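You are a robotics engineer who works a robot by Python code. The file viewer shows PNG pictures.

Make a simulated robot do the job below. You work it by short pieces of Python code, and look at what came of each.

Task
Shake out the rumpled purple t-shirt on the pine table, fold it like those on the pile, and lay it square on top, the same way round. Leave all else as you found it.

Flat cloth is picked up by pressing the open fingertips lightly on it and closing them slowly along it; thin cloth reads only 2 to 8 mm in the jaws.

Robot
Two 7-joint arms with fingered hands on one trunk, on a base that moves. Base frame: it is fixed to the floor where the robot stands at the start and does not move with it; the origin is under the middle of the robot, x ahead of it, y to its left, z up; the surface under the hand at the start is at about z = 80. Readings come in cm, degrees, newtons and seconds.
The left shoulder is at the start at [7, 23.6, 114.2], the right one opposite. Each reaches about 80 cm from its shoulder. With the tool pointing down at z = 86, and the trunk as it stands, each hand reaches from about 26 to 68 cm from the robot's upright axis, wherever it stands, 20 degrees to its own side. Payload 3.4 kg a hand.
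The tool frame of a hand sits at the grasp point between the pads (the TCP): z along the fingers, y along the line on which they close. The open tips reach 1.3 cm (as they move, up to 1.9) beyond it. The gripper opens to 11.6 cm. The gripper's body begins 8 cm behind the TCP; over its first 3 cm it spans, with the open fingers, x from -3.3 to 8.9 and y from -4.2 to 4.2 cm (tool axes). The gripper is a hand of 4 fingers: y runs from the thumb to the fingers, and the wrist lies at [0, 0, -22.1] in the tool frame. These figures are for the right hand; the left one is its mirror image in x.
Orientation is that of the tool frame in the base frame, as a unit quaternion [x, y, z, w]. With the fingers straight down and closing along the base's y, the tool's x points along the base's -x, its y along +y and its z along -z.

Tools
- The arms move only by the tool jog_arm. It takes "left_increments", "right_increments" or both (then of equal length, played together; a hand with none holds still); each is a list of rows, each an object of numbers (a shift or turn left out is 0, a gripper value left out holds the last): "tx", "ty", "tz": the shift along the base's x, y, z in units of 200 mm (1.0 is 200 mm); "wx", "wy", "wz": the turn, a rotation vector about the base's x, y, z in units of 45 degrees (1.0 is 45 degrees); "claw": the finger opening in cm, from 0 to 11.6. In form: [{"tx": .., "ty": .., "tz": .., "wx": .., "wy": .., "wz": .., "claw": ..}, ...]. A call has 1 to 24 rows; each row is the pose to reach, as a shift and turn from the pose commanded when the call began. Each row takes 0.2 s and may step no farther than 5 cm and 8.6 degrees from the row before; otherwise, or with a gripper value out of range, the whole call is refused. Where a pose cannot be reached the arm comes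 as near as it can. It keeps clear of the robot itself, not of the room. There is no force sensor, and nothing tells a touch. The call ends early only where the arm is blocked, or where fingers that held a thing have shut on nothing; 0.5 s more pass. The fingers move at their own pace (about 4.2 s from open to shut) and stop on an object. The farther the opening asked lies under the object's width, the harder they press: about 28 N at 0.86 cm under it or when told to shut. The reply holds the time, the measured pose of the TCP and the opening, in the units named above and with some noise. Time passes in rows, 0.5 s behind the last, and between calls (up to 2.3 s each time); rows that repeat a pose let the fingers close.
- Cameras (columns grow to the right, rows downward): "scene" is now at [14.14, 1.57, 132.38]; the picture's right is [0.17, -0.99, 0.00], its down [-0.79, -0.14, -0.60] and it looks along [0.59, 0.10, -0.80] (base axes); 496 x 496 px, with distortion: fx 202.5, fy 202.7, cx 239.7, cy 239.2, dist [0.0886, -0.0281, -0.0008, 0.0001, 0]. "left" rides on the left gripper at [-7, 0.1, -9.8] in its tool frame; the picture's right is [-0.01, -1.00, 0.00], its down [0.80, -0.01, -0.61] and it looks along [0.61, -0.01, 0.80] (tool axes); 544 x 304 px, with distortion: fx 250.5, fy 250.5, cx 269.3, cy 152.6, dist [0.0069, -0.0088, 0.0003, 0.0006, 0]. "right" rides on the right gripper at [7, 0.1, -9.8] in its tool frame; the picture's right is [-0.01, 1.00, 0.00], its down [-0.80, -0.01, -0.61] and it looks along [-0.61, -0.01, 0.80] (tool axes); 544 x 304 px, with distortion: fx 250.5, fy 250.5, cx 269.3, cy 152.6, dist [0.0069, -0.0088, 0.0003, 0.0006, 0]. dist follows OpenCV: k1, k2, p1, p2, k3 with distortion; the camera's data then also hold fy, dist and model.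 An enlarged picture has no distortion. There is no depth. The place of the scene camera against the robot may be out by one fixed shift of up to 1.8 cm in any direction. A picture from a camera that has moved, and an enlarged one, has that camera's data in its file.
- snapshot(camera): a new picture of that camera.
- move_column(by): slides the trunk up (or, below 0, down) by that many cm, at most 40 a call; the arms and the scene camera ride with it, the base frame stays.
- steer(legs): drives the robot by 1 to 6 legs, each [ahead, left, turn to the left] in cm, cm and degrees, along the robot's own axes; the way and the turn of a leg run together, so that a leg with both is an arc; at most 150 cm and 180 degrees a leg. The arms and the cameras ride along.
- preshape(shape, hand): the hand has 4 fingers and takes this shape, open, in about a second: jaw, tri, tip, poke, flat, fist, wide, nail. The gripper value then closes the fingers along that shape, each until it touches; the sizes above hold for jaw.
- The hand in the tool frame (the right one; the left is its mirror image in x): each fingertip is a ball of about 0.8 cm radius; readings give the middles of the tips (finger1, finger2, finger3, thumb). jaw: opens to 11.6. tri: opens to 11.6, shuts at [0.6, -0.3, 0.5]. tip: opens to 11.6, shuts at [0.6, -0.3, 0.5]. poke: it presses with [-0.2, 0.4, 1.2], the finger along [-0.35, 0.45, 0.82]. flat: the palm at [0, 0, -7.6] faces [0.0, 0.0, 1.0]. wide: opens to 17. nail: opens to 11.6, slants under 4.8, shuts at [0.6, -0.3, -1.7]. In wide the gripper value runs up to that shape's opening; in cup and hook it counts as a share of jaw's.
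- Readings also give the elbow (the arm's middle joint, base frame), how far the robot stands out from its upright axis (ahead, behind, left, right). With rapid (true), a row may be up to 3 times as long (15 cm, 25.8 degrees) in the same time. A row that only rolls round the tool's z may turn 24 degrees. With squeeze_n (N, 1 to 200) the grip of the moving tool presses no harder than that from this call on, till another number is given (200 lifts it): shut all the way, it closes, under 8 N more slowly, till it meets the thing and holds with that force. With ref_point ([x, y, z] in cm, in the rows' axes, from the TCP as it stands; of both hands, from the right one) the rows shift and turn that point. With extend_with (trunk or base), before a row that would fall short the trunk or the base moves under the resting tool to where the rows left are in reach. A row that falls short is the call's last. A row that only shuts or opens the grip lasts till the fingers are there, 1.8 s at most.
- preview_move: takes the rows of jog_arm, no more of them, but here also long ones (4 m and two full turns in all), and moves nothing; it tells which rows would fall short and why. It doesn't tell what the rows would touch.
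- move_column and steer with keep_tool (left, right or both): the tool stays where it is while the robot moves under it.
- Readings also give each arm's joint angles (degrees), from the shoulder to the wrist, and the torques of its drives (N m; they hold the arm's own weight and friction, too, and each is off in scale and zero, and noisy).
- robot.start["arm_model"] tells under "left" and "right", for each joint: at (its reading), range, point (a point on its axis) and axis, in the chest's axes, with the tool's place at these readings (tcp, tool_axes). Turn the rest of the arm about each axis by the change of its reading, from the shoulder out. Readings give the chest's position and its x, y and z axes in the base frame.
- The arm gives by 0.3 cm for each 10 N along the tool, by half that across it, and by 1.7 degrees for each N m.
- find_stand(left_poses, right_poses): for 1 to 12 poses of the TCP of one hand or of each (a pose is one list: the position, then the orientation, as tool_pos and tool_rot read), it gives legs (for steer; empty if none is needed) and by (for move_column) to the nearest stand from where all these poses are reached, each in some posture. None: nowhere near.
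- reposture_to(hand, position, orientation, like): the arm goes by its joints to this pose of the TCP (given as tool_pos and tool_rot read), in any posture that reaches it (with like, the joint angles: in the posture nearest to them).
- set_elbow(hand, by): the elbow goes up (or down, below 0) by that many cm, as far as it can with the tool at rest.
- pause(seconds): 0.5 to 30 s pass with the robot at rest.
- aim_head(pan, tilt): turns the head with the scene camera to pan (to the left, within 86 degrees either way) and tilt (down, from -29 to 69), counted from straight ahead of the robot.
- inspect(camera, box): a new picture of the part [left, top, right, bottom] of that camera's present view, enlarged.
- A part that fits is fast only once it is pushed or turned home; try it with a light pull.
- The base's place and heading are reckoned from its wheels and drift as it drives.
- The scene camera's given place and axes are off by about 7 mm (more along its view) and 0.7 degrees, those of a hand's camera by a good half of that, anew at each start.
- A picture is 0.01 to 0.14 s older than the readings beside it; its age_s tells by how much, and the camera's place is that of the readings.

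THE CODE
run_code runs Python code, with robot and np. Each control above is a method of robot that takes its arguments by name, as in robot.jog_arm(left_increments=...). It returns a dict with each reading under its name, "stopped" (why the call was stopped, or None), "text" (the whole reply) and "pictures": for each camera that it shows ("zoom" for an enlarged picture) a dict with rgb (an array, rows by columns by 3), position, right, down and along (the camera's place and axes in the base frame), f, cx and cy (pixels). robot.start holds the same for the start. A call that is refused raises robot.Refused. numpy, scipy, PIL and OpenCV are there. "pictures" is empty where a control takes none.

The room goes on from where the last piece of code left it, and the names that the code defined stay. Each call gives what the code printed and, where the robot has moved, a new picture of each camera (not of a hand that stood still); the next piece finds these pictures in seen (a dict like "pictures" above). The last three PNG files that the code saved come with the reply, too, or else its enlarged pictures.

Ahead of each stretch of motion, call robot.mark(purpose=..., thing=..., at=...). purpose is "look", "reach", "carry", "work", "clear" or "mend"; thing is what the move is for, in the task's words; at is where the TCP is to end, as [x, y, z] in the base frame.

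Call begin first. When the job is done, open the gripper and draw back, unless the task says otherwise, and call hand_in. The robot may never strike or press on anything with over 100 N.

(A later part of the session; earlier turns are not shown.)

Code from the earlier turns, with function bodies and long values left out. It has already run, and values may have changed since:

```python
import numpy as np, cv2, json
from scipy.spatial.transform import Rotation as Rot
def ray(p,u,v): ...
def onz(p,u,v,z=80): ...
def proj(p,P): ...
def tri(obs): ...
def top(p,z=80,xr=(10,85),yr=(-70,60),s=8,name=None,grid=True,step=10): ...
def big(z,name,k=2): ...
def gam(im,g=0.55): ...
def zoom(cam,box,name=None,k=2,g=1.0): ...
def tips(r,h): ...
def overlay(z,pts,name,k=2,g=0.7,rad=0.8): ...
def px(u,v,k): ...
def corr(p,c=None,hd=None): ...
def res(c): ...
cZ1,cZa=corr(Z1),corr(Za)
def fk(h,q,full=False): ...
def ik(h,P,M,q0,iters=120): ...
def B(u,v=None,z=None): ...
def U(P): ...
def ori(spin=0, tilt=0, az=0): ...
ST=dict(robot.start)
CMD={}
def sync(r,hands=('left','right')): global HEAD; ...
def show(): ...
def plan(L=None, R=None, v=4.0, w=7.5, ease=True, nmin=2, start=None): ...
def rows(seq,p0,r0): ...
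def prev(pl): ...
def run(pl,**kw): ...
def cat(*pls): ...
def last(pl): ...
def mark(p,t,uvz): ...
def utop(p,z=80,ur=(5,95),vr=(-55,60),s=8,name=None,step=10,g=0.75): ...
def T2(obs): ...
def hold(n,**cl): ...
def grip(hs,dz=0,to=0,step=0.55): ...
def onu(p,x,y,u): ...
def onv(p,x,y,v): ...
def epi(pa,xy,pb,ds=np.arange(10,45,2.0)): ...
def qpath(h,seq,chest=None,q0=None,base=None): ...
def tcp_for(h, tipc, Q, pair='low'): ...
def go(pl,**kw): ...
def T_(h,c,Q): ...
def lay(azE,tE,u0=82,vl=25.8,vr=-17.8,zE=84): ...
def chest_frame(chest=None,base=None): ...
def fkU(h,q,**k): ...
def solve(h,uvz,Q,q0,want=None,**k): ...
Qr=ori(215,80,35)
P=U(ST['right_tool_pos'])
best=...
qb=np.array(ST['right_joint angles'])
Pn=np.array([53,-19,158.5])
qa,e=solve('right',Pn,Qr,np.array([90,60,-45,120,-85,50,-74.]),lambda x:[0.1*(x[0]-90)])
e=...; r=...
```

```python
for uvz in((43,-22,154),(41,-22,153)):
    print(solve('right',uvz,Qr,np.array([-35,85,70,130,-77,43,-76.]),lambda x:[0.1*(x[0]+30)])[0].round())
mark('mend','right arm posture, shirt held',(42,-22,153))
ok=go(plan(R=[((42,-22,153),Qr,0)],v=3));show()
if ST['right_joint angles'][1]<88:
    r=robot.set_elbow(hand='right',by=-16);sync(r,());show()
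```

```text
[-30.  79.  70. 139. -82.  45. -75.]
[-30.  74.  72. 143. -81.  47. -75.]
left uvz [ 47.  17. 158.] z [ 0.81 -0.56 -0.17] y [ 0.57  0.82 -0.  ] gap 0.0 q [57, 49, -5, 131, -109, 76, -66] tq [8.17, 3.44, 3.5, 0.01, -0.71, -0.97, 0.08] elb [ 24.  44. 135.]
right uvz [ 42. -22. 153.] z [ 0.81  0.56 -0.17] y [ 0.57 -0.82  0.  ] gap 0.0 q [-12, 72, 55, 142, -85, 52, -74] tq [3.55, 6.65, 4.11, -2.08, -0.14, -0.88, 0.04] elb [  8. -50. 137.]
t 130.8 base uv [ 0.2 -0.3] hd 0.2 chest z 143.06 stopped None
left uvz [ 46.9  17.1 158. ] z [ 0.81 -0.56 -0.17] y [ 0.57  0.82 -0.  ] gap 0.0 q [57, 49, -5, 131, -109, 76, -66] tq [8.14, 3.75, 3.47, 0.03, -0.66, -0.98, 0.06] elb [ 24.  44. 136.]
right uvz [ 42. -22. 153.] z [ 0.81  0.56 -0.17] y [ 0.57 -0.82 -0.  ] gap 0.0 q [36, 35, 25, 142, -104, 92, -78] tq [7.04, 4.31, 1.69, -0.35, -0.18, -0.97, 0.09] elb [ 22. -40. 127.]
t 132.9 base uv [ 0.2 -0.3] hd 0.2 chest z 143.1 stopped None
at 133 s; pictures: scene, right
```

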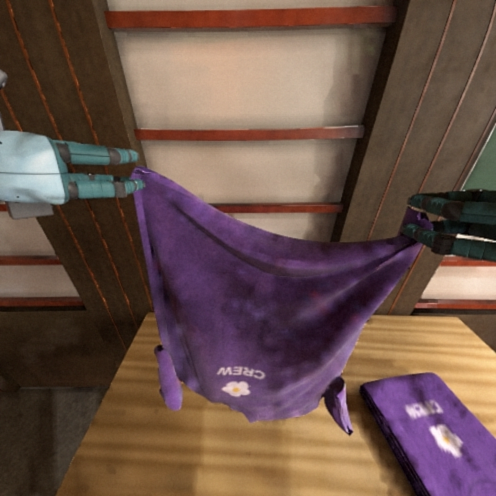

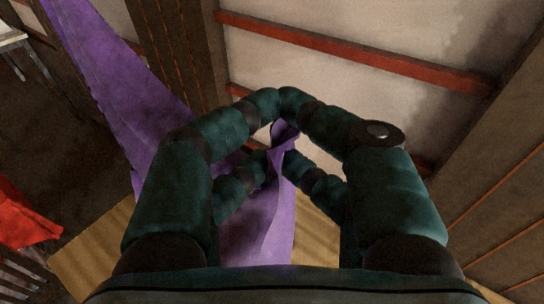

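```python
def lay(azE,tE,u0=82,vl=25.8,vr=-17.8,zE=84):
    def LR(u,z,az,t): return T_('left',(u,vl,z-0.7),ori(-az,t,-az)),T_('right',(u,vr,z+0.7*(z>100)),ori(180+az,t,az))
    a=[LR(60,158,25,84),LR(u0,153,8,88)]
    b=[LR(u0-2,144,10,85),LR(63,130,20,75),LR(49,119,30,65),LR(31,103,(30+azE)/2,(60+tE)/2),LR(20,90,azE,tE),LR(16,zE,azE,tE)]
    pA=plan(L=[x[0] for x in a],R=[x[1] for x in a],v=3.0)
    pB=plan(L=[x[0] for x in b],R=[x[1] for x in b],v=4.3,start=last(pA))
    return pA,pB
for azE,tE,u0 in((45,50,82),(30,35,82),(30,15,82),(60,30,82)):
    pA,pB=lay(azE,tE,u0);print(azE,tE,u0,len(pA['left']),len(pB['left']));r=prev(cat(pA,pB))
```

```text
45 50 82 17 25
42 rows; left hand would fall short: row 22, 23, 24 (row 22: joint 7 at its end (1 is at the shoulder); short by 3.2 cm and 2.0 degrees; another posture of the arm reaches the last pose; with extend_with the robot looks for a place from which the rows are in reach)
left fingertips at the last pose, as now bent (base frame): [[13.8, 27.2, 86.0], [11.7, 28.7, 83.2], [10.9, 27.5, 83.2], [13.1, 26.6, 86.2]]
right fingertips at the last pose, as now bent (base frame): [[20.8, -12.9, 86.8], [19.5, -15.2, 84.1], [18.3, -14.3, 84.0], [20.0, -12.4, 86.8]]
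30 35 82 17 25
42 rows; every row is in reach
left fingertips at the last pose, as now bent (base frame): [[14.5, 27.7, 85.2], [11.5, 28.8, 83.1], [11.1, 27.5, 83.1], [14.1, 26.9, 85.4]]
right fingertips at the last pose, as now bent (base frame): [[21.7, -13.0, 86.0], [19.4, -15.4, 84.1], [18.4, -14.1, 84.0], [21.1, -12.4, 86.1]]
30 15 82 17 25
42 rows; right hand would fall short: row 21, 22, 23, 24 (row 21: joint 5 at its end (1 is at the shoulder); short by 2.9 cm and 4.0 degrees; another posture of the arm reaches the last pose; with extend_with the robot looks for a place from which the rows are in reach)
left fingertips at the last pose, as now bent (base frame): [[14.9, 27.6, 84.0], [11.5, 28.8, 83.1], [11.0, 27.5, 83.1], [14.6, 26.8, 84.2]]
right fingertips at the last pose, as now bent (base frame): [[22.1, -12.7, 84.8], [19.4, -15.3, 84.1], [18.4, -14.1, 84.0], [21.5, -12.0, 84.9]]
60 30 82 17 25
42 rows; every row is in reach
left fingertips at the last pose, as now bent (base frame): [[13.9, 26.0, 84.9], [11.8, 28.6, 83.1], [10.7, 27.7, 83.1], [13.2, 25.5, 85.1]]
right fingertips at the last pose, as now bent (base frame): [[20.5, -11.7, 85.7], [19.7, -15.0, 84.1], [18.2, -14.4, 84.0], [19.7, -11.4, 85.8]]
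at 137 s; pictures: scene
```

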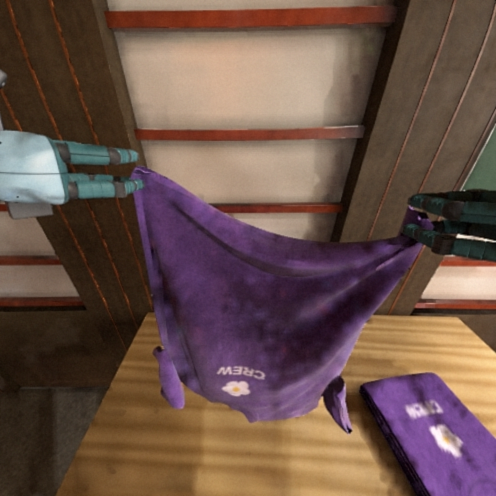

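```python
pA,pB=lay(55,33,82,vl=26.1,vr=-18.1)
mark('work','lay the purple t-shirt out on the table',(82,26,154))
go(pA);show()
Zs=corr(zoom('scene',[130,140,360,370],'a.png',2,0.6))
```

```text
left uvz [ 81.7  26.2 154.2] z [ 0.99 -0.14 -0.04] y [ 0.14  0.99 -0.  ] gap 0.0 q [78, 20, -28, 54, -144, 36, -88] tq [15.43, 1.83, 3.14, 5.11, -0.5, -1.08, 0.02] elb [ 33.  32. 140.]
right uvz [ 81.7 -18.  155.6] z [ 0.99  0.14 -0.03] y [ 0.14 -0.99 -0.  ] gap 0.0 q [80, 13, -30, 55, -159, 39, -74] tq [15.93, 1.02, 3.51, 3.68, -0.5, -0.75, 0.04] elb [ 34. -28. 141.]
t 142.2 base uv [ 0.2 -0.3] hd 0.2 chest z 143.06 stopped None
at 143 s; pictures: scene, right, left, a.png
```

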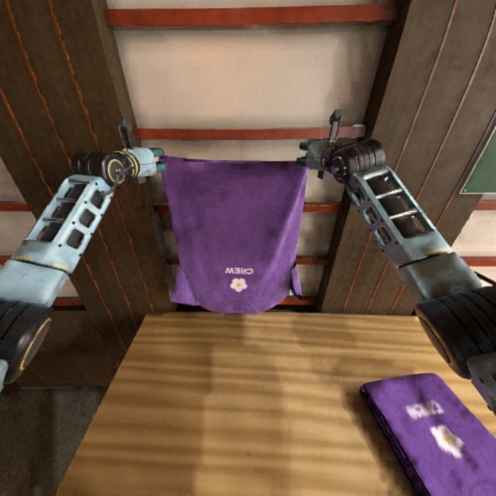

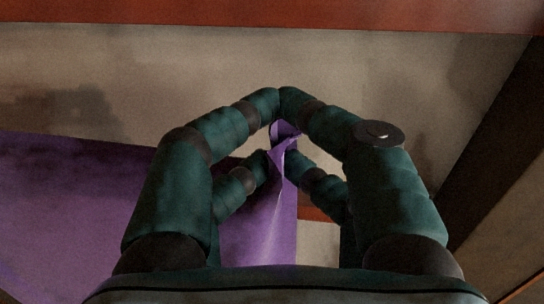

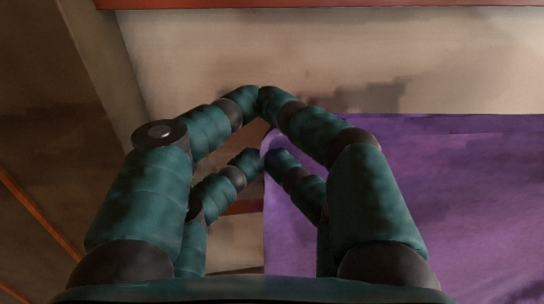

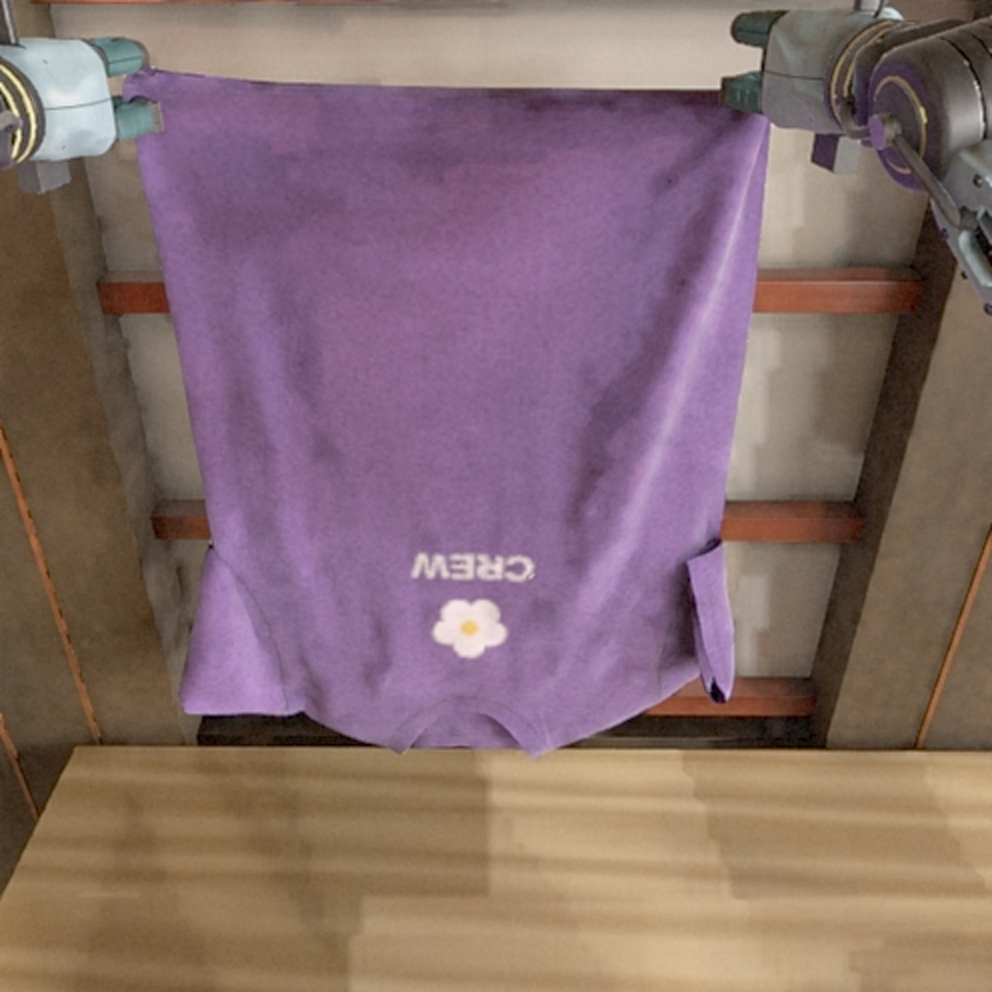

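```python
mark('work','lay the purple t-shirt out on the table',(16,26,84))
ok=go(pB);show()
r=robot.aim_head(pan=0,tilt=62);sync(r,())
Zs=corr(zoom('scene',[130,150,350,370],'a.png',2,0.6))
utop(Zs,z=80.3,ur=(5,95),vr=(-45,50),s=10,name='b.png',g=0.6)
```

```text
left uvz [16.5 25.  84.7] z [ 0.31 -0.45 -0.84] y [ 0.82  0.58 -0.  ] gap 0.0 q [-43, 55, -29, 100, -107, 8, -153] tq [-0.34, 6.84, 1.8, 3.02, -0.32, -0.29, 0.01] elb [ -3.  45. 129.]
right uvz [ 16.6 -16.9  85.4] z [ 0.31  0.45 -0.84] y [ 0.82 -0.57 -0.  ] gap 0.0 q [-45, 42, -27, 106, -149, 17, -122] tq [-2.6, 3.23, 1.63, 2.75, -0.18, 0.01, 0.02] elb [ -6. -41. 126.]
t 150.8 base uv [ 0.2 -0.3] hd 0.2 chest z 143.1 stopped None
at 152 s; pictures: scene, right, left, a.png, b.png
```

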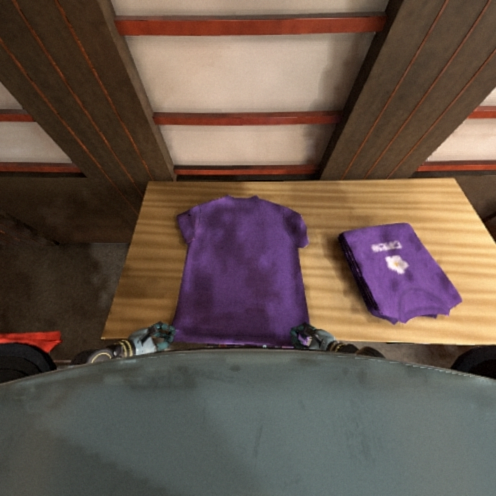

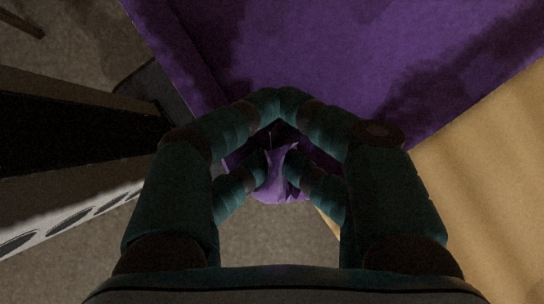

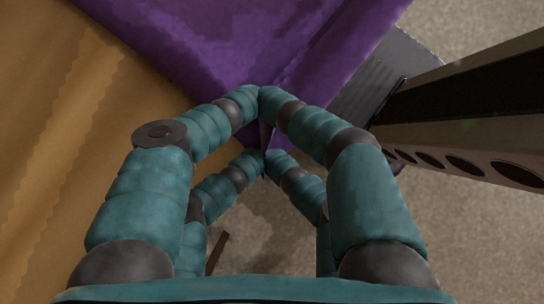

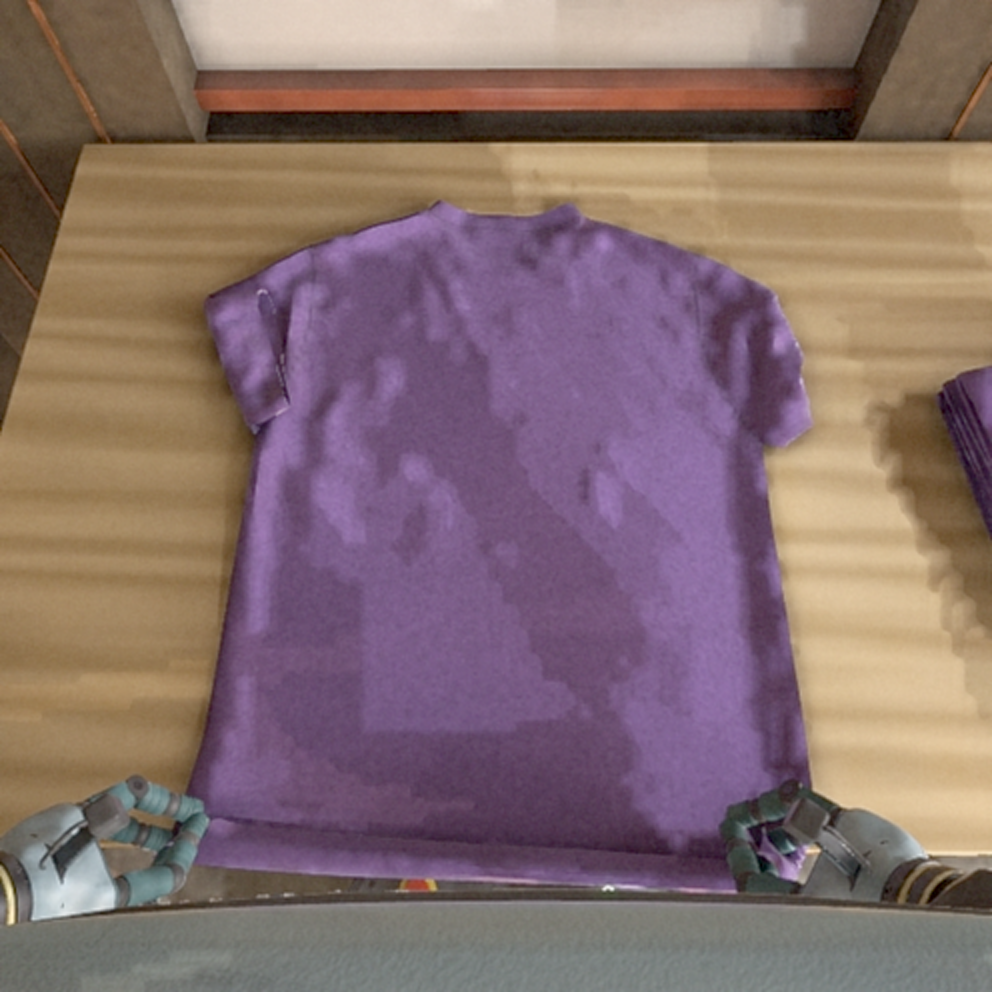

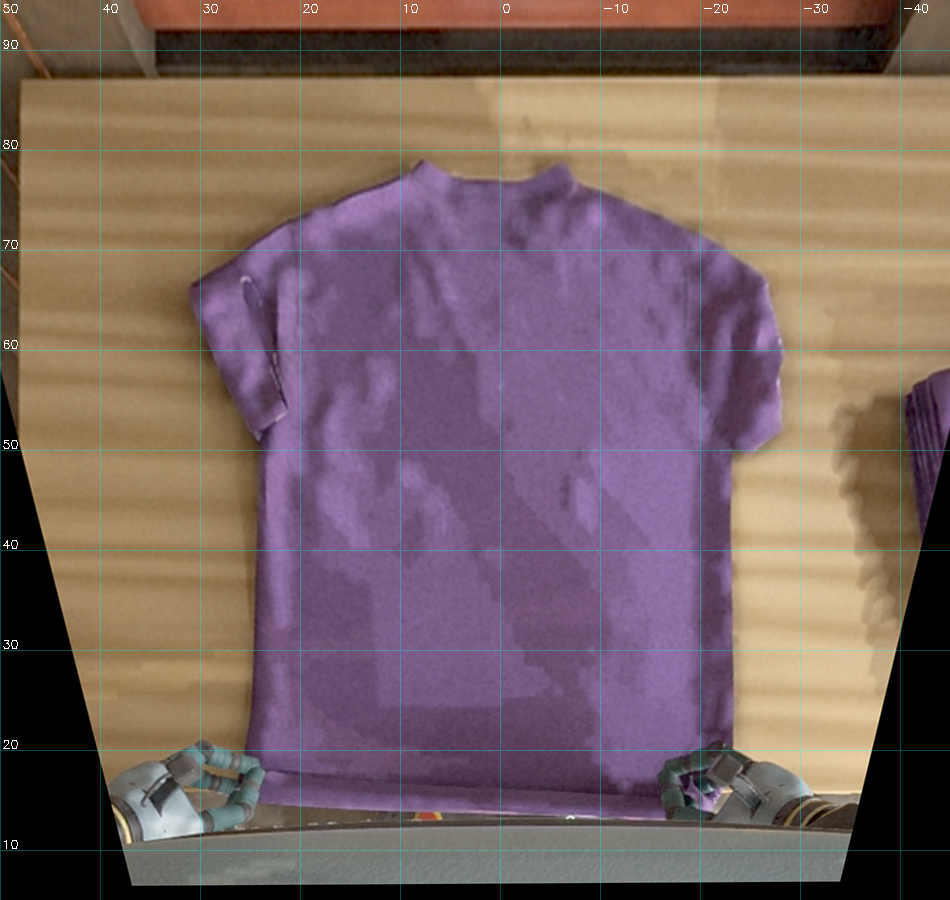

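```python
ZL=corr(zoom('scene',[165,185,230,255],'a.png',2,0.55))
ZR=corr(zoom('scene',[260,190,325,260],'b.png',2,0.55))
ZH=corr(zoom('scene',[160,300,320,370],'c.png',2,0.55))
```

```text
at 152 s; pictures: a.png, b.png, c.png
```

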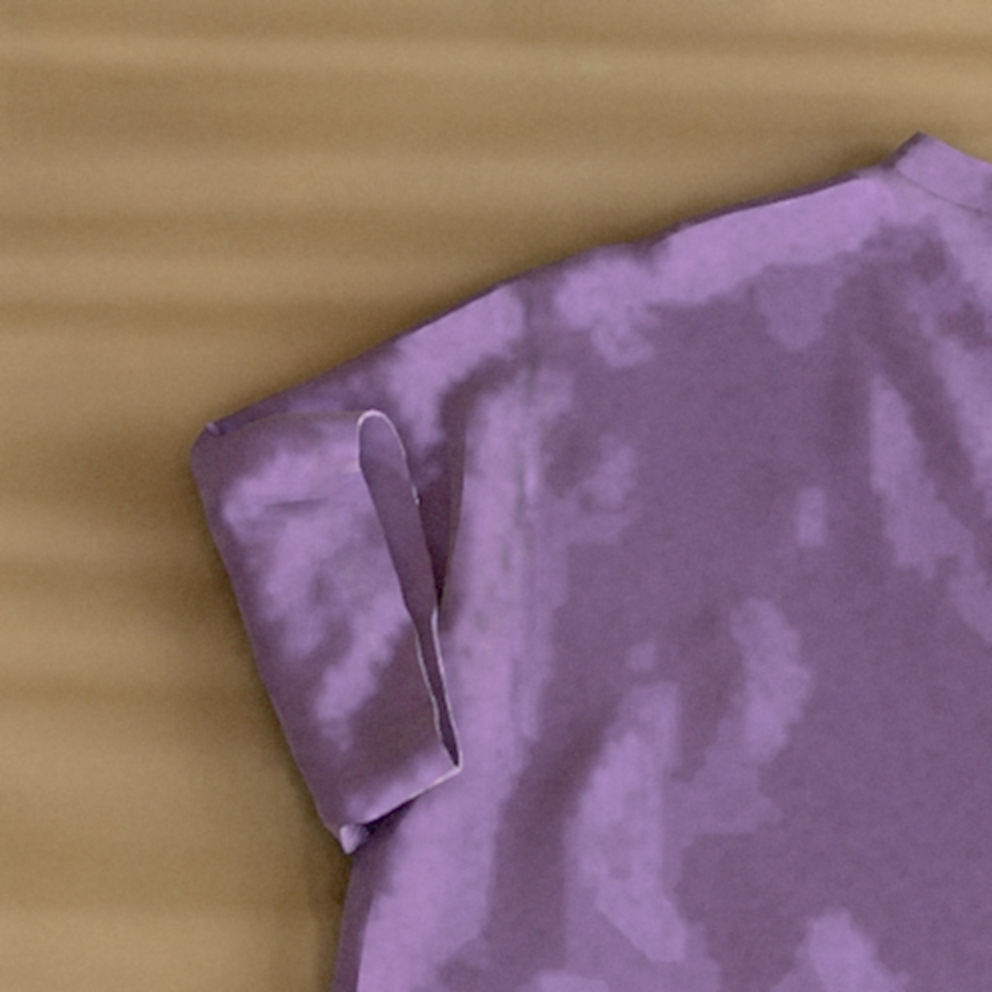

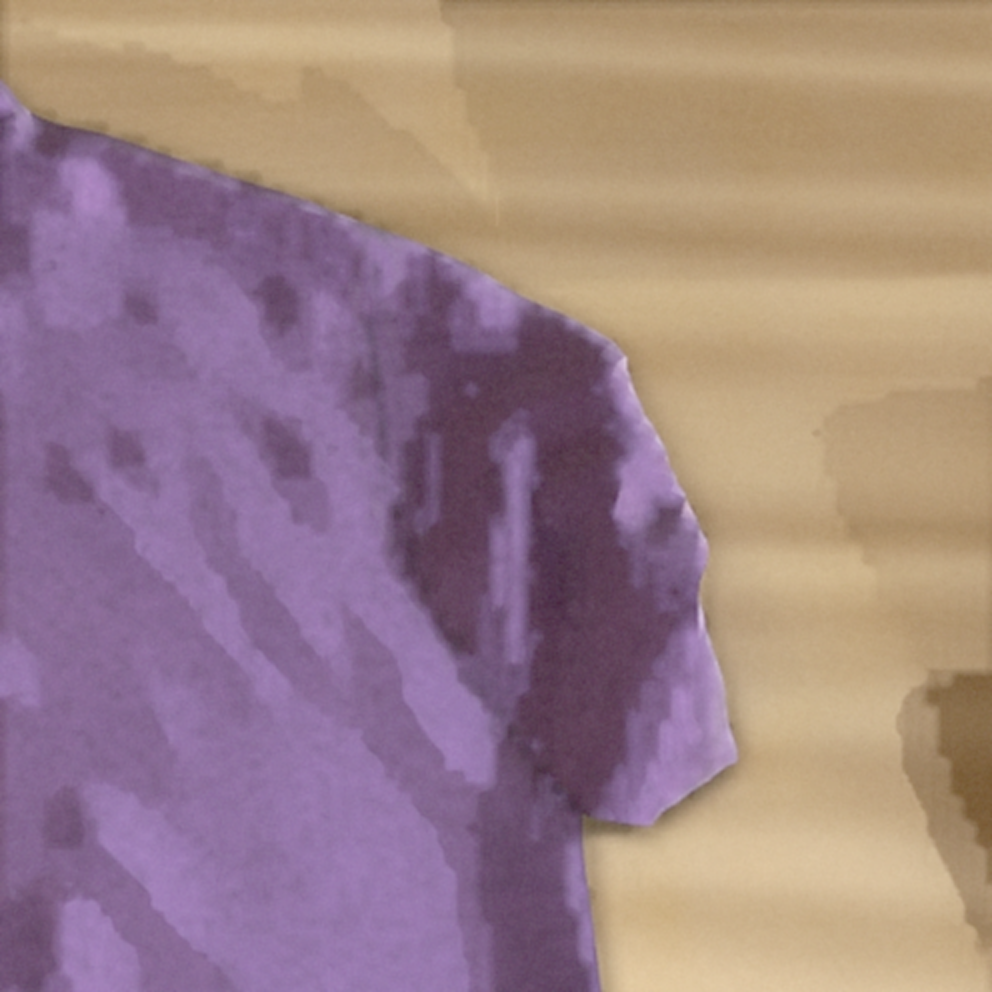

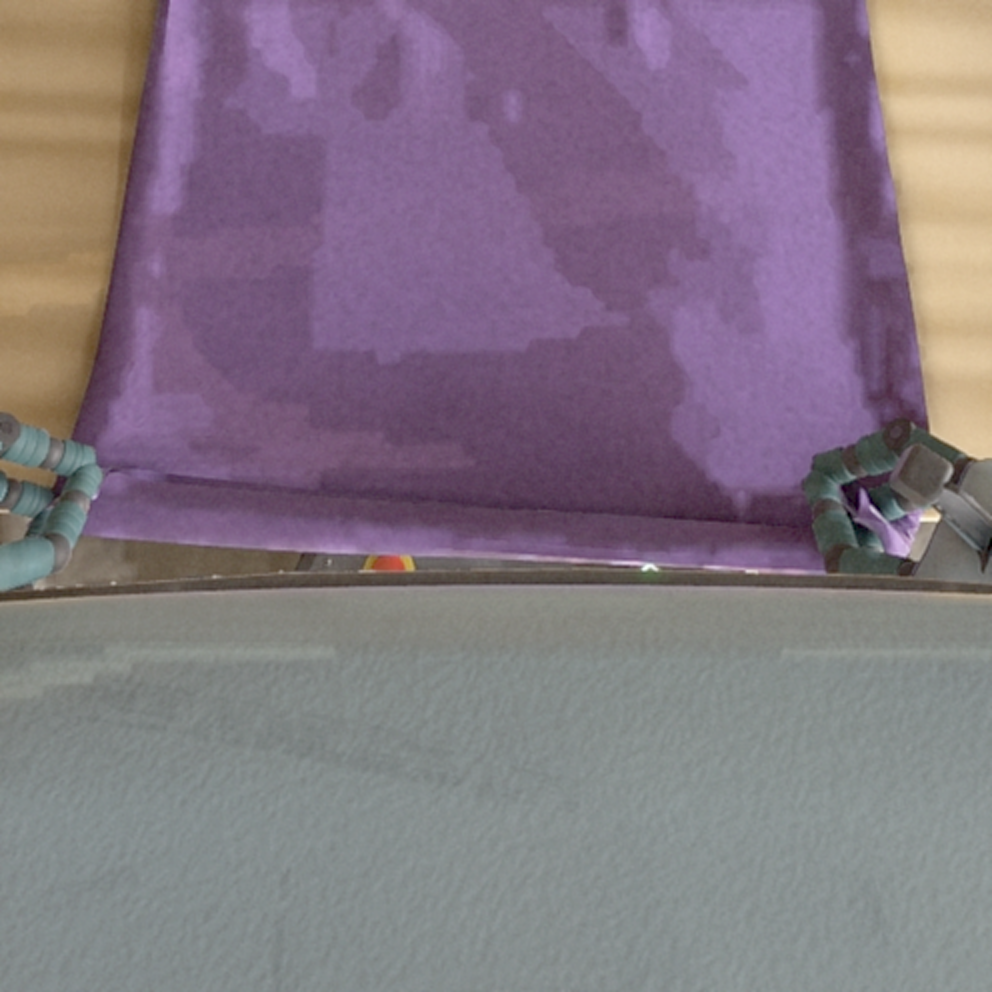

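```python
ZP=corr(zoom('scene',[330,205,470,335],'a.png',2,0.6))
```

```text
at 152 s; pictures: a.png
```

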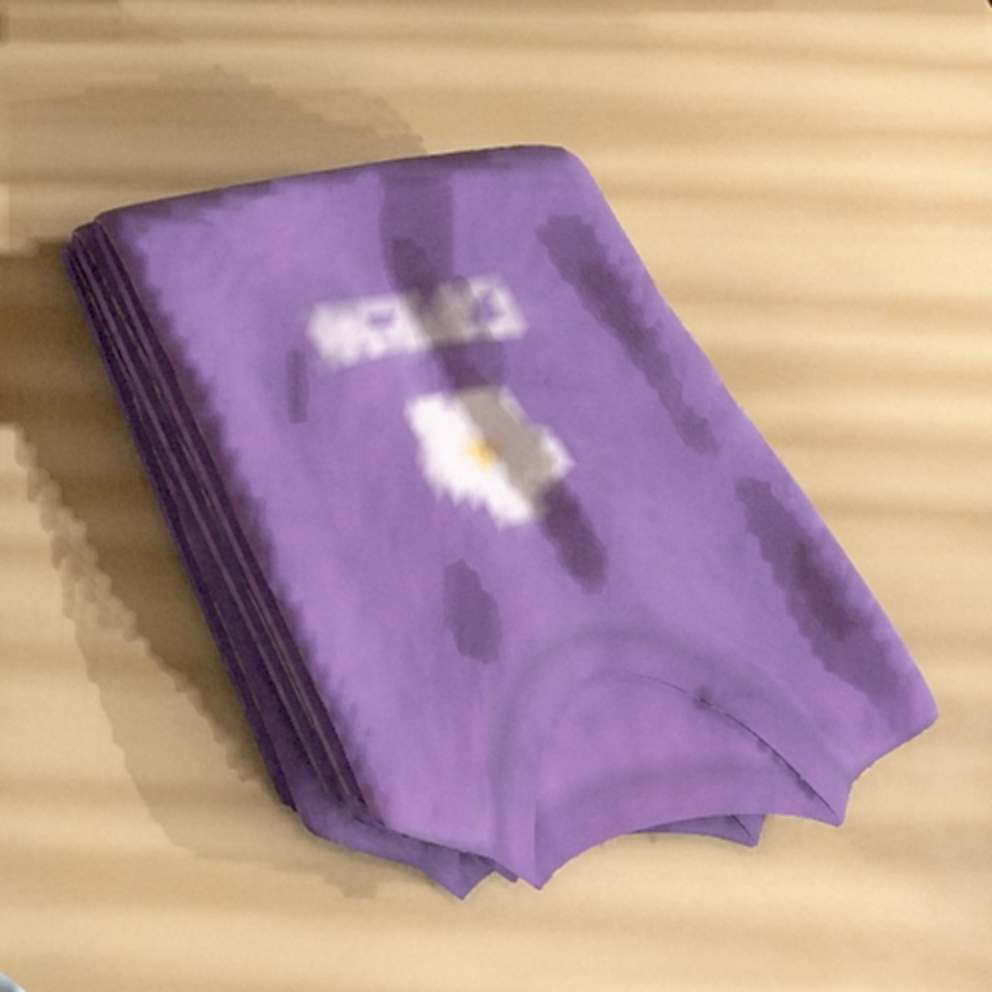

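```python
pairs=dict(neckL=((540,889),(844,697)),neckR=((838,826),(938,479)),shR=((938,716),(908,358)),shL=((385,828),(710,747)),flower=((484,453),(487,422)),farR=((570,150),(335,186)),botneckL=((463,899),(809,771)),botneckR=((755,847),(913,556)),botsh=((290,806),(638,822)))
for n,(a,b) in pairs.items(): print(n,T2([(ZP,*px(*a,2)),(cZ1,*px(*b,2))]))
im=utop(ZP,z=85.5,ur=(15,70),vr=(-80,-30),s=18,name='a.png',step=5,g=0.6)
```

```text
neckL (array([ 21.33, -53.82,  82.31]), [0.3, 0.3])
neckR (array([ 24.07, -67.88,  83.03]), [0.35, 0.35])
shR (array([ 28.77, -73.57,  84.25]), [0.33, 0.33])
shL (array([ 23.53, -45.84,  84.98]), [0.32, 0.32])
flower (array([ 41.65, -56.67,  84.39]), [0.38, 0.38])
farR (array([ 59.58, -67.41,  84.53]), [0.39, 0.39])
botneckL (array([ 21.32, -52.88,  78.26]), [0.31, 0.31])
botneckR (array([ 23.74, -67.55,  78.55]), [0.34, 0.34])
botsh (array([ 25.32, -45.22,  79.23]), [0.28, 0.28])
at 152 s; pictures: a.png
```

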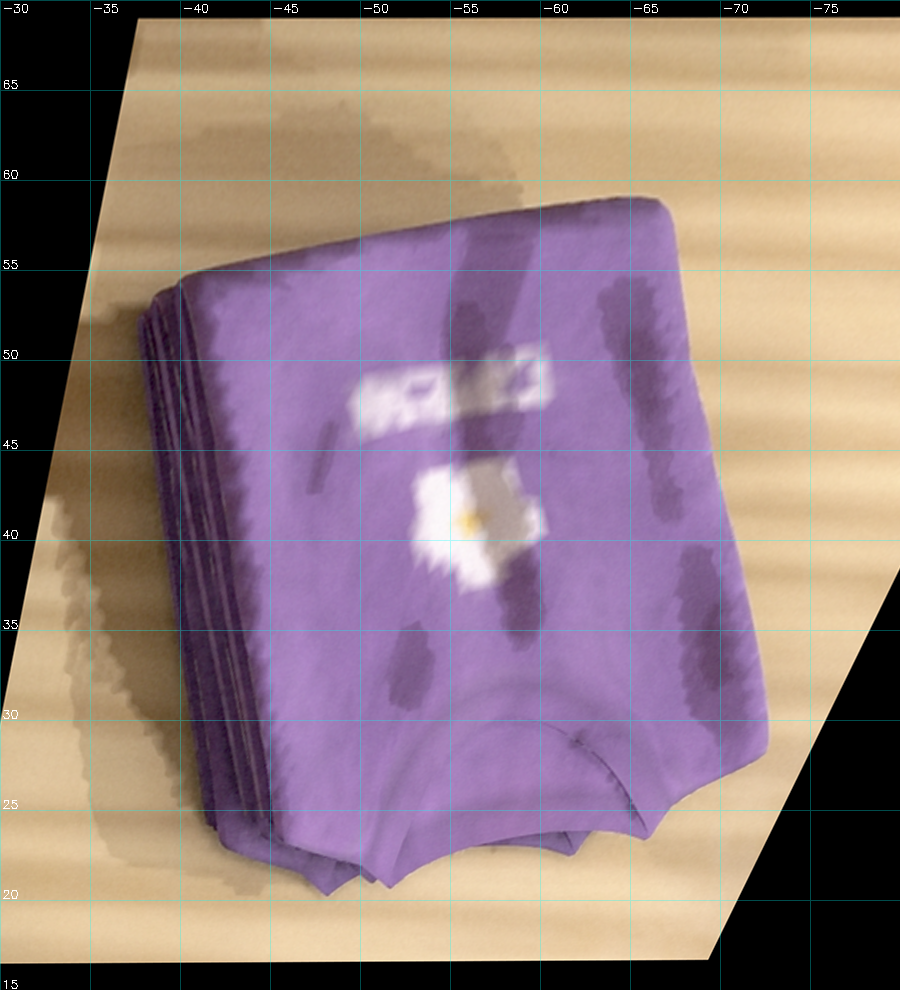

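```python
PILE=dict(neckL=(20.7,-51.6),neckR=(23.4,-65.9),shL=(23.2,-45.4),shR=(28.2,-72.6),farL=(54.6,-40),farR=(59,-67))
mark('work','lay the purple t-shirt out on the table',(11.5,24,83))
ok=False
for tl,az in((45,55),(38,50),(33,55)):
    pl=plan(L=[T_('left',(11.8,24.6,82),ori(-az,tl,-az))],R=[T_('right',(11.0,-19.8,82),ori(180+az+10,tl+5,az+10))],v=1.5)
    ok=go(pl)
    if ok:break
show()
ZH=corr(zoom('scene',[160,300,320,370],'c.png',2,0.55))
```

```text
left uvz [12.2 23.7 83.7] z [ 0.4  -0.58 -0.71] y [ 0.82  0.57 -0.  ] gap 0.0 q [-10, 62, -83, 87, -123, -29, -122] tq [0.08, 8.75, -0.23, 1.94, -0.18, -0.37, 0.07] elb [  5.  47. 128.]
right uvz [ 11.2 -18.9  83.8] z [ 0.33  0.7  -0.64] y [ 0.9  -0.43  0.  ] gap 0.0 q [-16, 57, -73, 84, -148, -27, -110] tq [-1.15, 6.7, -0.2, 0.55, -0.1, -0.27, 0.06] elb [  3. -45. 126.]
t 154.1 base uv [ 0.2 -0.3] hd 0.2 chest z 143.14 stopped None
at 154 s; pictures: scene, right, left, c.png
```

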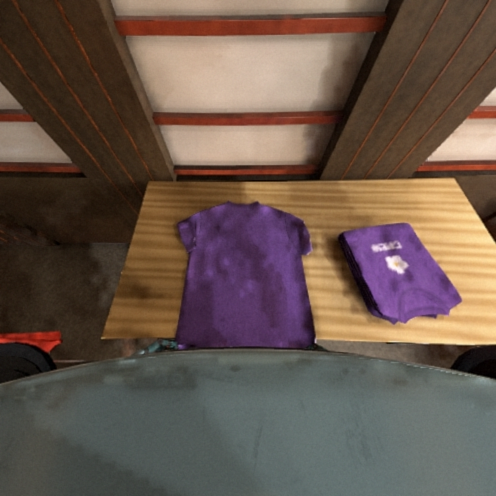

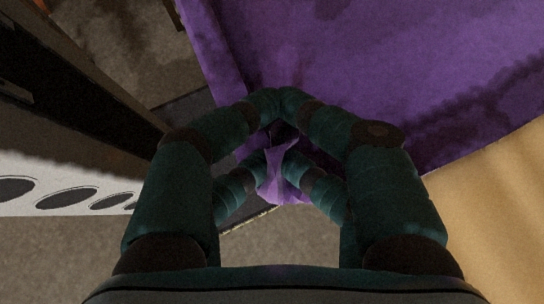

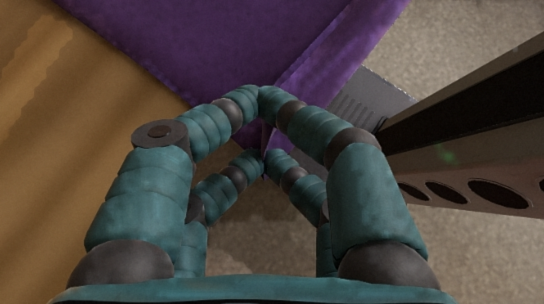

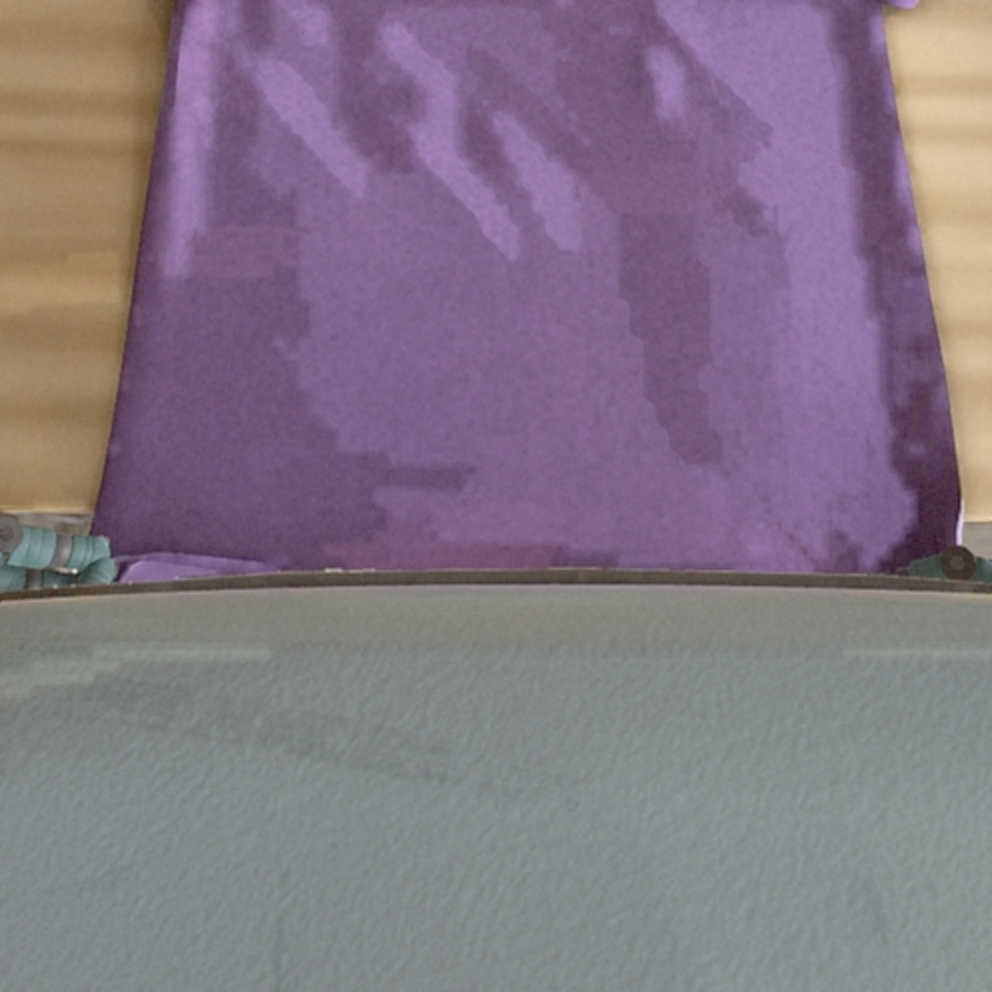

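```python
mark('clear','purple t-shirt',(14,31,92))
pl={h:[(CMD[h][0],CMD[h][1],3.5)]*1 for h in('left','right')}
run(pl);
ok=go(plan(L=[((13,29,90),None,3.5),((28,31,108),ori(-45,40,-45),3.5),((48,28,122),ori(-15,45,-15),3.5)],
           R=[((13,-25,90),None,3.5),((28,-29,108),ori(225,40,45),3.5),((48,-27,122),ori(195,45,15),3.5)],v=4.3));show()
Zs=corr(zoom('scene',[130,150,350,370],None))
utop(Zs,z=80.3,ur=(5,95),vr=(-45,50),s=10,name='b.png',g=0.6)
```

```text
left uvz [ 48.   28.1 122. ] z [ 0.68 -0.19 -0.71] y [ 0.26  0.97 -0.  ] gap 3.58 q [-20, 143, -10, 134, -8, -18, -131] tq [6.92, 5.29, 2.85, -1.93, -0.37, -0.45, 0.07] elb [ 17.  41. 162.]
right uvz [ 48.1 -27.  121.9] z [ 0.68  0.18 -0.71] y [ 0.25 -0.97  0.  ] gap 3.5 q [-21, 144, -8, 136, -4, -20, -133] tq [6.78, 3.94, 3.3, -2.75, -0.11, -0.36, 0.07] elb [ 18. -40. 162.]
t 161.2 base uv [ 0.2 -0.3] hd 0.2 chest z 143.07 stopped None
at 161 s; pictures: scene, right, left, b.png
```

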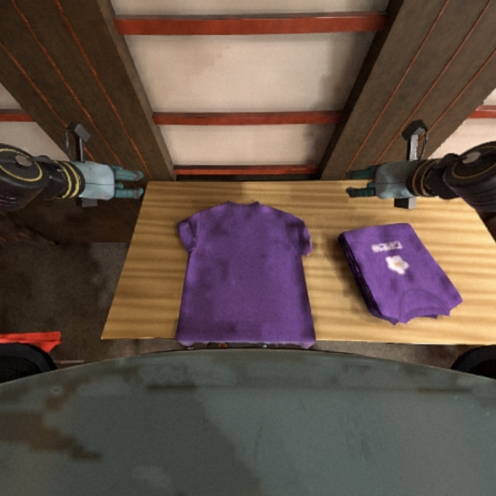

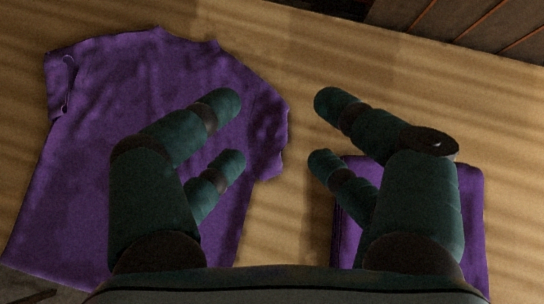

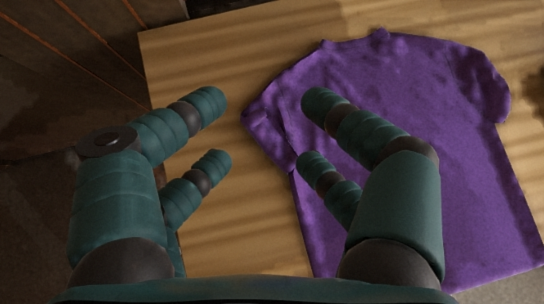

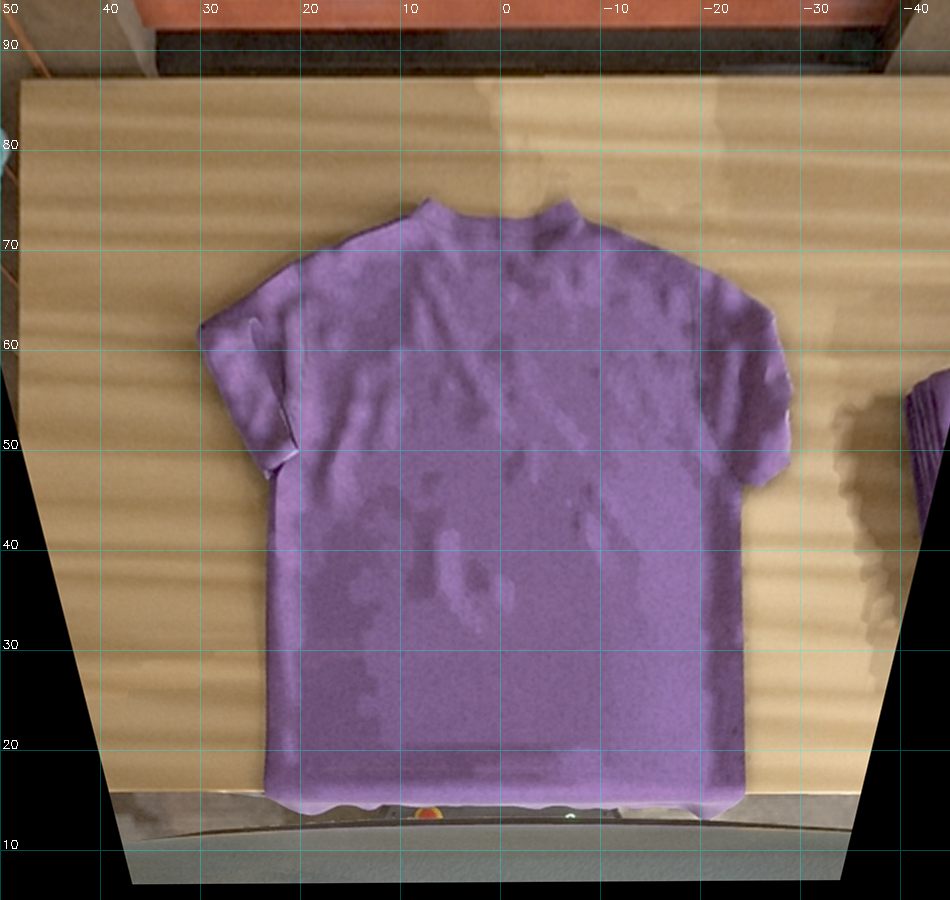

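```python
def swivel(h,uvz,Q,q0,**k):
    # follow the self-motion from q0, elbow outward and down
    cp,Rc=chest_frame(**k);P=Rc.inv().apply(B(uvz)-cp);M=(Rc.inv()*Q).as_matrix()
    q,e=ik(h,P,M,q0);out=[];prevn=None
    for it in range(400):
        p,m,pts,axs=fk(h,q,True)
        J=np.array([np.r_[np.cross(a,p-c),20*a] for c,a in zip(pts,axs)]).T
        n=np.linalg.svd(J)[2][-1]
        if prevn is None:
            dz=sum(n[i]*np.cross(axs[i],pts[3]-pts[i]) for i in range(3))
            if dz[2]>0:n=-n
        elif n@prevn<0:n=-n
        prevn=n;q=q+n*2.0
        p,m=fk(h,q);q=q+np.degrees(np.linalg.lstsq(J,np.r_[P-p,20*Rot.from_matrix(M@m.T).as_rotvec()],rcond=1e-3)[0])
        if it%12==0:out.append((q[:3].round().astype(int).tolist(),round(pts[3][2])))
        if pts[3][2]<-15:break
    return out
for h in('left','right'):
    for du in(0,-2,-4):
        print(h,du,swivel(h,U(CMD[h][0])+[du,0,0],CMD[h][1],ST[h+'_joint angles'])[:14])
```

```text
left 0 [([-21, 142, -9], 19), ([-19, 137, -8], 18), ([-18, 130, -7], 16), ([-17, 122, -6], 13), ([-15, 112, -4], 9), ([-11, 98, -3], 3), ([4, 91, -16], 0), ([21, 91, -33], 0), ([38, 90, -50], 0), ([55, 90, -67], 0), ([72, 90, -84], 0), ([89, 90, -101], -1), ([106, 90, -118], -1), ([123, 90, -135], -1)]
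left -2 [([-17, 142, -13], 20), ([-15, 135, -12], 18), ([-13, 129, -12], 16), ([-10, 121, -12], 13), ([-4, 110, -15], 9), ([8, 101, -24], 5), ([25, 97, -40], 2), ([42, 95, -56], 1), ([59, 94, -73], 1), ([77, 94, -89], 0), ([94, 94, -106], -1), ([111, 95, -123], -1), ([128, 97, -139], -2), ([145, 100, -155], -4)]
left -4 [([-13, 141, -17], 20), ([-11, 135, -17], 18), ([-8, 128, -18], 16), ([-3, 120, -20], 13), ([6, 111, -26], 9), ([21, 104, -38], 6), ([38, 100, -54], 3), ([55, 99, -70], 2), ([72, 98, -86], 1), ([89, 98, -103], 0), ([106, 99, -119], -2), ([124, 102, -135], -4), ([140, 107, -150], -6), ([154, 119, -160], -12)]
right 0 [([-21, 143, -7], 19), ([-20, 137, -6], 18), ([-19, 129, -5], 16), ([-18, 120, -3], 12), ([-18, 108, 0], 8), ([-23, 95, 10], 2), ([-39, 92, 27], 0), ([-56, 91, 44], 0), ([-73, 91, 61], 0), ([-90, 91, 78], -1), ([-107, 91, 95], -1), ([-124, 91, 112], -1), ([-141, 91, 129], -1), ([-157, 92, 146], -1)]
right -2 [([-18, 142, -11], 20), ([-16, 135, -10], 18), ([-14, 128, -10], 15), ([-11, 118, -10], 12), ([-5, 107, -12], 7), ([8, 97, -23], 3), ([25, 95, -39], 1), ([42, 93, -56], 1), ([60, 93, -73], 0), ([77, 93, -90], 0), ([94, 93, -106], -1), ([111, 93, -123], -1), ([128, 94, -140], -2), ([145, 97, -156], -3)]
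right -4 [([-14, 141, -14], 20), ([-12, 134, -14], 18), ([-9, 126, -15], 15), ([-3, 117, -18], 12), ([7, 107, -25], 8), ([23, 101, -39], 4), ([40, 98, -55], 2), ([57, 97, -71], 1), ([74, 97, -88], 0), ([91, 97, -105], -1), ([108, 98, -121], -2), ([125, 100, -137], -3), ([142, 105, -152], -6), ([155, 117, -162], -11)]
at 161 s; pictures: none, as the robot has not moved
```

```python
mark('reach','shoulders of the purple t-shirt',(48,28,122))
r=robot.set_elbow(hand='left',by=-36);sync(r,());show();print(r['text'][:60])
r=robot.set_elbow(hand='right',by=-36);sync(r,());show()
```

```text
left uvz [ 48.1  28.1 122. ] z [ 0.68 -0.19 -0.71] y [ 0.26  0.97 -0.  ] gap 3.58 q [-18, 130, -7, 134, 22, -19, -170] tq [6.34, 6.18, 3.78, -1.35, -0.35, -0.23, 0.05] elb [ 15.  45. 159.]
right uvz [ 48.2 -26.9 121.9] z [ 0.68  0.18 -0.71] y [ 0.25 -0.97  0.  ] gap 3.5 q [-21, 144, -8, 136, -4, -20, -133] tq [6.74, 3.82, 3.34, -2.57, -0.1, -0.48, 0.05] elb [ 18. -40. 162.]
t 162.3 base uv [ 0.2 -0.3] hd 0.2 chest z 143.15 stopped None
time_s: 162.3
left_tool_pos: [42.33, 36.15, 121.98]
left_too
left uvz [ 48.1  28.  122. ] z [ 0.68 -0.19 -0.71] y [ 0.26  0.97 -0.  ] gap 3.58 q [-18, 130, -7, 134, 22, -19, -169] tq [6.38, 6.07, 3.83, -1.16, -0.45, -0.24, 0.09] elb [ 15.  45. 159.]
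right uvz [ 48.2 -27.  122. ] z [ 0.68  0.18 -0.71] y [ 0.26 -0.97  0.  ] gap 3.5 q [-18, 130, -6, 136, 24, -22, -170] tq [6.8, 5.02, 4.57, -1.96, -0.12, -0.11, 0.03] elb [ 15. -45. 159.]
t 163.5 base uv [ 0.2 -0.3] hd 0.2 chest z 143.09 stopped None
at 164 s; pictures: scene
```

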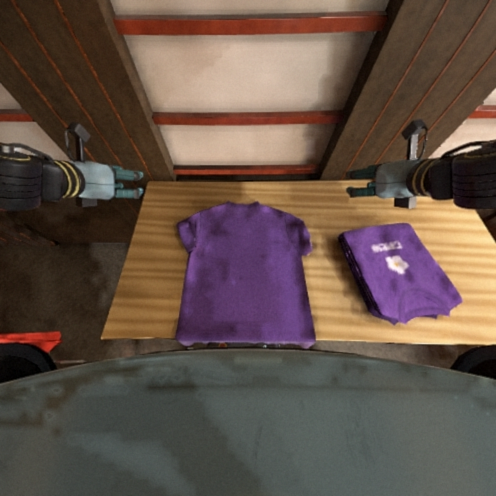

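```python
TG={'left':((66,19,118),ori(-8,50,-8)),'right':((66,-19,118),ori(188,50,8))}
LIKE={}
for h in TG:
    qb=np.array(ST[h+'_joint angles'])
    for q1 in(50,70,85):
      for q0 in([q1,30,-40,70,-110,20,-90.],[q1,30,-40,70,20,-20,-160.]):
        qa,e=solve(h,*TG[h],np.array(q0),lambda x:[0.1*(x[0]-q1)])
        tr=np.array([fkU(h,qb+(qa-qb)*s) for s in np.linspace(0,1,11)])
        ln=np.linspace(tr[0],tr[-1],11);d=tr-ln
        print(h,qa.round(),round(e,2),d[np.argmax(np.linalg.norm(d,axis=1))].round(0),tr[:,2].min().round())
```

```text
left [  50.   41.  -56.   93. -150.   56.  -48.] 0.0 [-1.  4.  7.] 116.0
left [ 112.   32. -142.   93.   36.  -28. -171.] 0.03 [-3. 15. -2.] 112.0
left [  70.   46.  -83.   93. -144.   48.  -33.] 0.0 [-1.  6.  6.] 115.0
left [ 112.   32. -142.   93.   36.  -28. -171.] 0.02 [-3. 15. -2.] 112.0
left [  85.   46. -103.   93. -142.   43.  -23.] 0.0 [-2.  8.  5.] 114.0
left [ 112.   32. -142.   93.   36.  -28. -171.] 0.01 [-3. 15. -2.] 112.0
right [  50.   41.  -56.   94. -150.   56.  -48.] 0.0 [-1. -3.  7.] 116.0
right [ 112.   32. -142.   94.   36.  -29. -171.] 0.03 [ -3. -15.  -1.] 112.0
right [  70.   47.  -83.   94. -144.   49.  -33.] 0.0 [-1. -6.  6.] 115.0
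right [ 112.   32. -142.   94.   36.  -29. -171.] 0.02 [ -3. -15.  -1.] 112.0
right [  85.   46. -103.   94. -142.   43.  -22.] 0.0 [-1. -8.  6.] 114.0
right [ 112.   32. -142.   94.   36.  -29. -171.] 0.01 [ -3. -15.  -1.] 112.0
at 164 s; pictures: none, as the robot has not moved
```

```python
def repo(h,uvz,Q,like):
    try:
        r=robot.reposture_to(hand=h,position=[float(x) for x in B(uvz)],orientation=[float(x) for x in Q.as_quat()],like=[float(x) for x in like]);sync(r,(h,));return True
    except robot.Refused as e:
        print('refused',e);return False
mark('reach','shoulders of the purple t-shirt',(66,19,118))
repo('left',*TG['left'],[85,46,-103,93,-142,43,-23]);show()
if ST['left_joint angles'][1]<90:
    mark('reach','shoulders of the purple t-shirt',(66,-19,118))
    repo('right',*TG['right'],[85,46,-103,94,-142,43,-22]);show()
```

```text
left uvz [ 66.1  19.1 118. ] z [ 0.76 -0.1  -0.64] y [0.13 0.99 0.  ] gap 3.58 q [83, 46, -99, 94, -142, 44, -24] tq [11.75, 0.69, 6.59, 1.46, -0.71, -0.26, 0.09] elb [ 27.  42. 140.]
right uvz [ 48.2 -27.  121.9] z [ 0.68  0.18 -0.71] y [ 0.25 -0.97  0.  ] gap 3.5 q [-18, 130, -6, 136, 24, -22, -170] tq [6.39, 5.66, 4.45, -2.31, -0.23, -0.01, 0.06] elb [ 15. -45. 159.]
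t 166.7 base uv [ 0.2 -0.3] hd 0.2 chest z 143.06 stopped None
left uvz [ 66.  19. 118.] z [ 0.76 -0.1  -0.65] y [0.14 0.99 0.  ] gap 3.58 q [83, 46, -100, 95, -142, 44, -24] tq [11.96, 1.6, 6.49, 1.06, -0.68, -0.32, 0.08] elb [ 27.  42. 140.]
right uvz [ 66. -19. 118.] z [ 0.76  0.1  -0.64] y [ 0.14 -0.99  0.  ] gap 3.5 q [83, 48, -100, 96, -143, 44, -23] tq [11.67, 0.74, 7.04, 0.27, -0.42, -0.19, 0.06] elb [ 28. -42. 140.]
t 170.6 base uv [ 0.2 -0.3] hd 0.2 chest z 143.14 stopped None
at 171 s; pictures: scene, right, left
```

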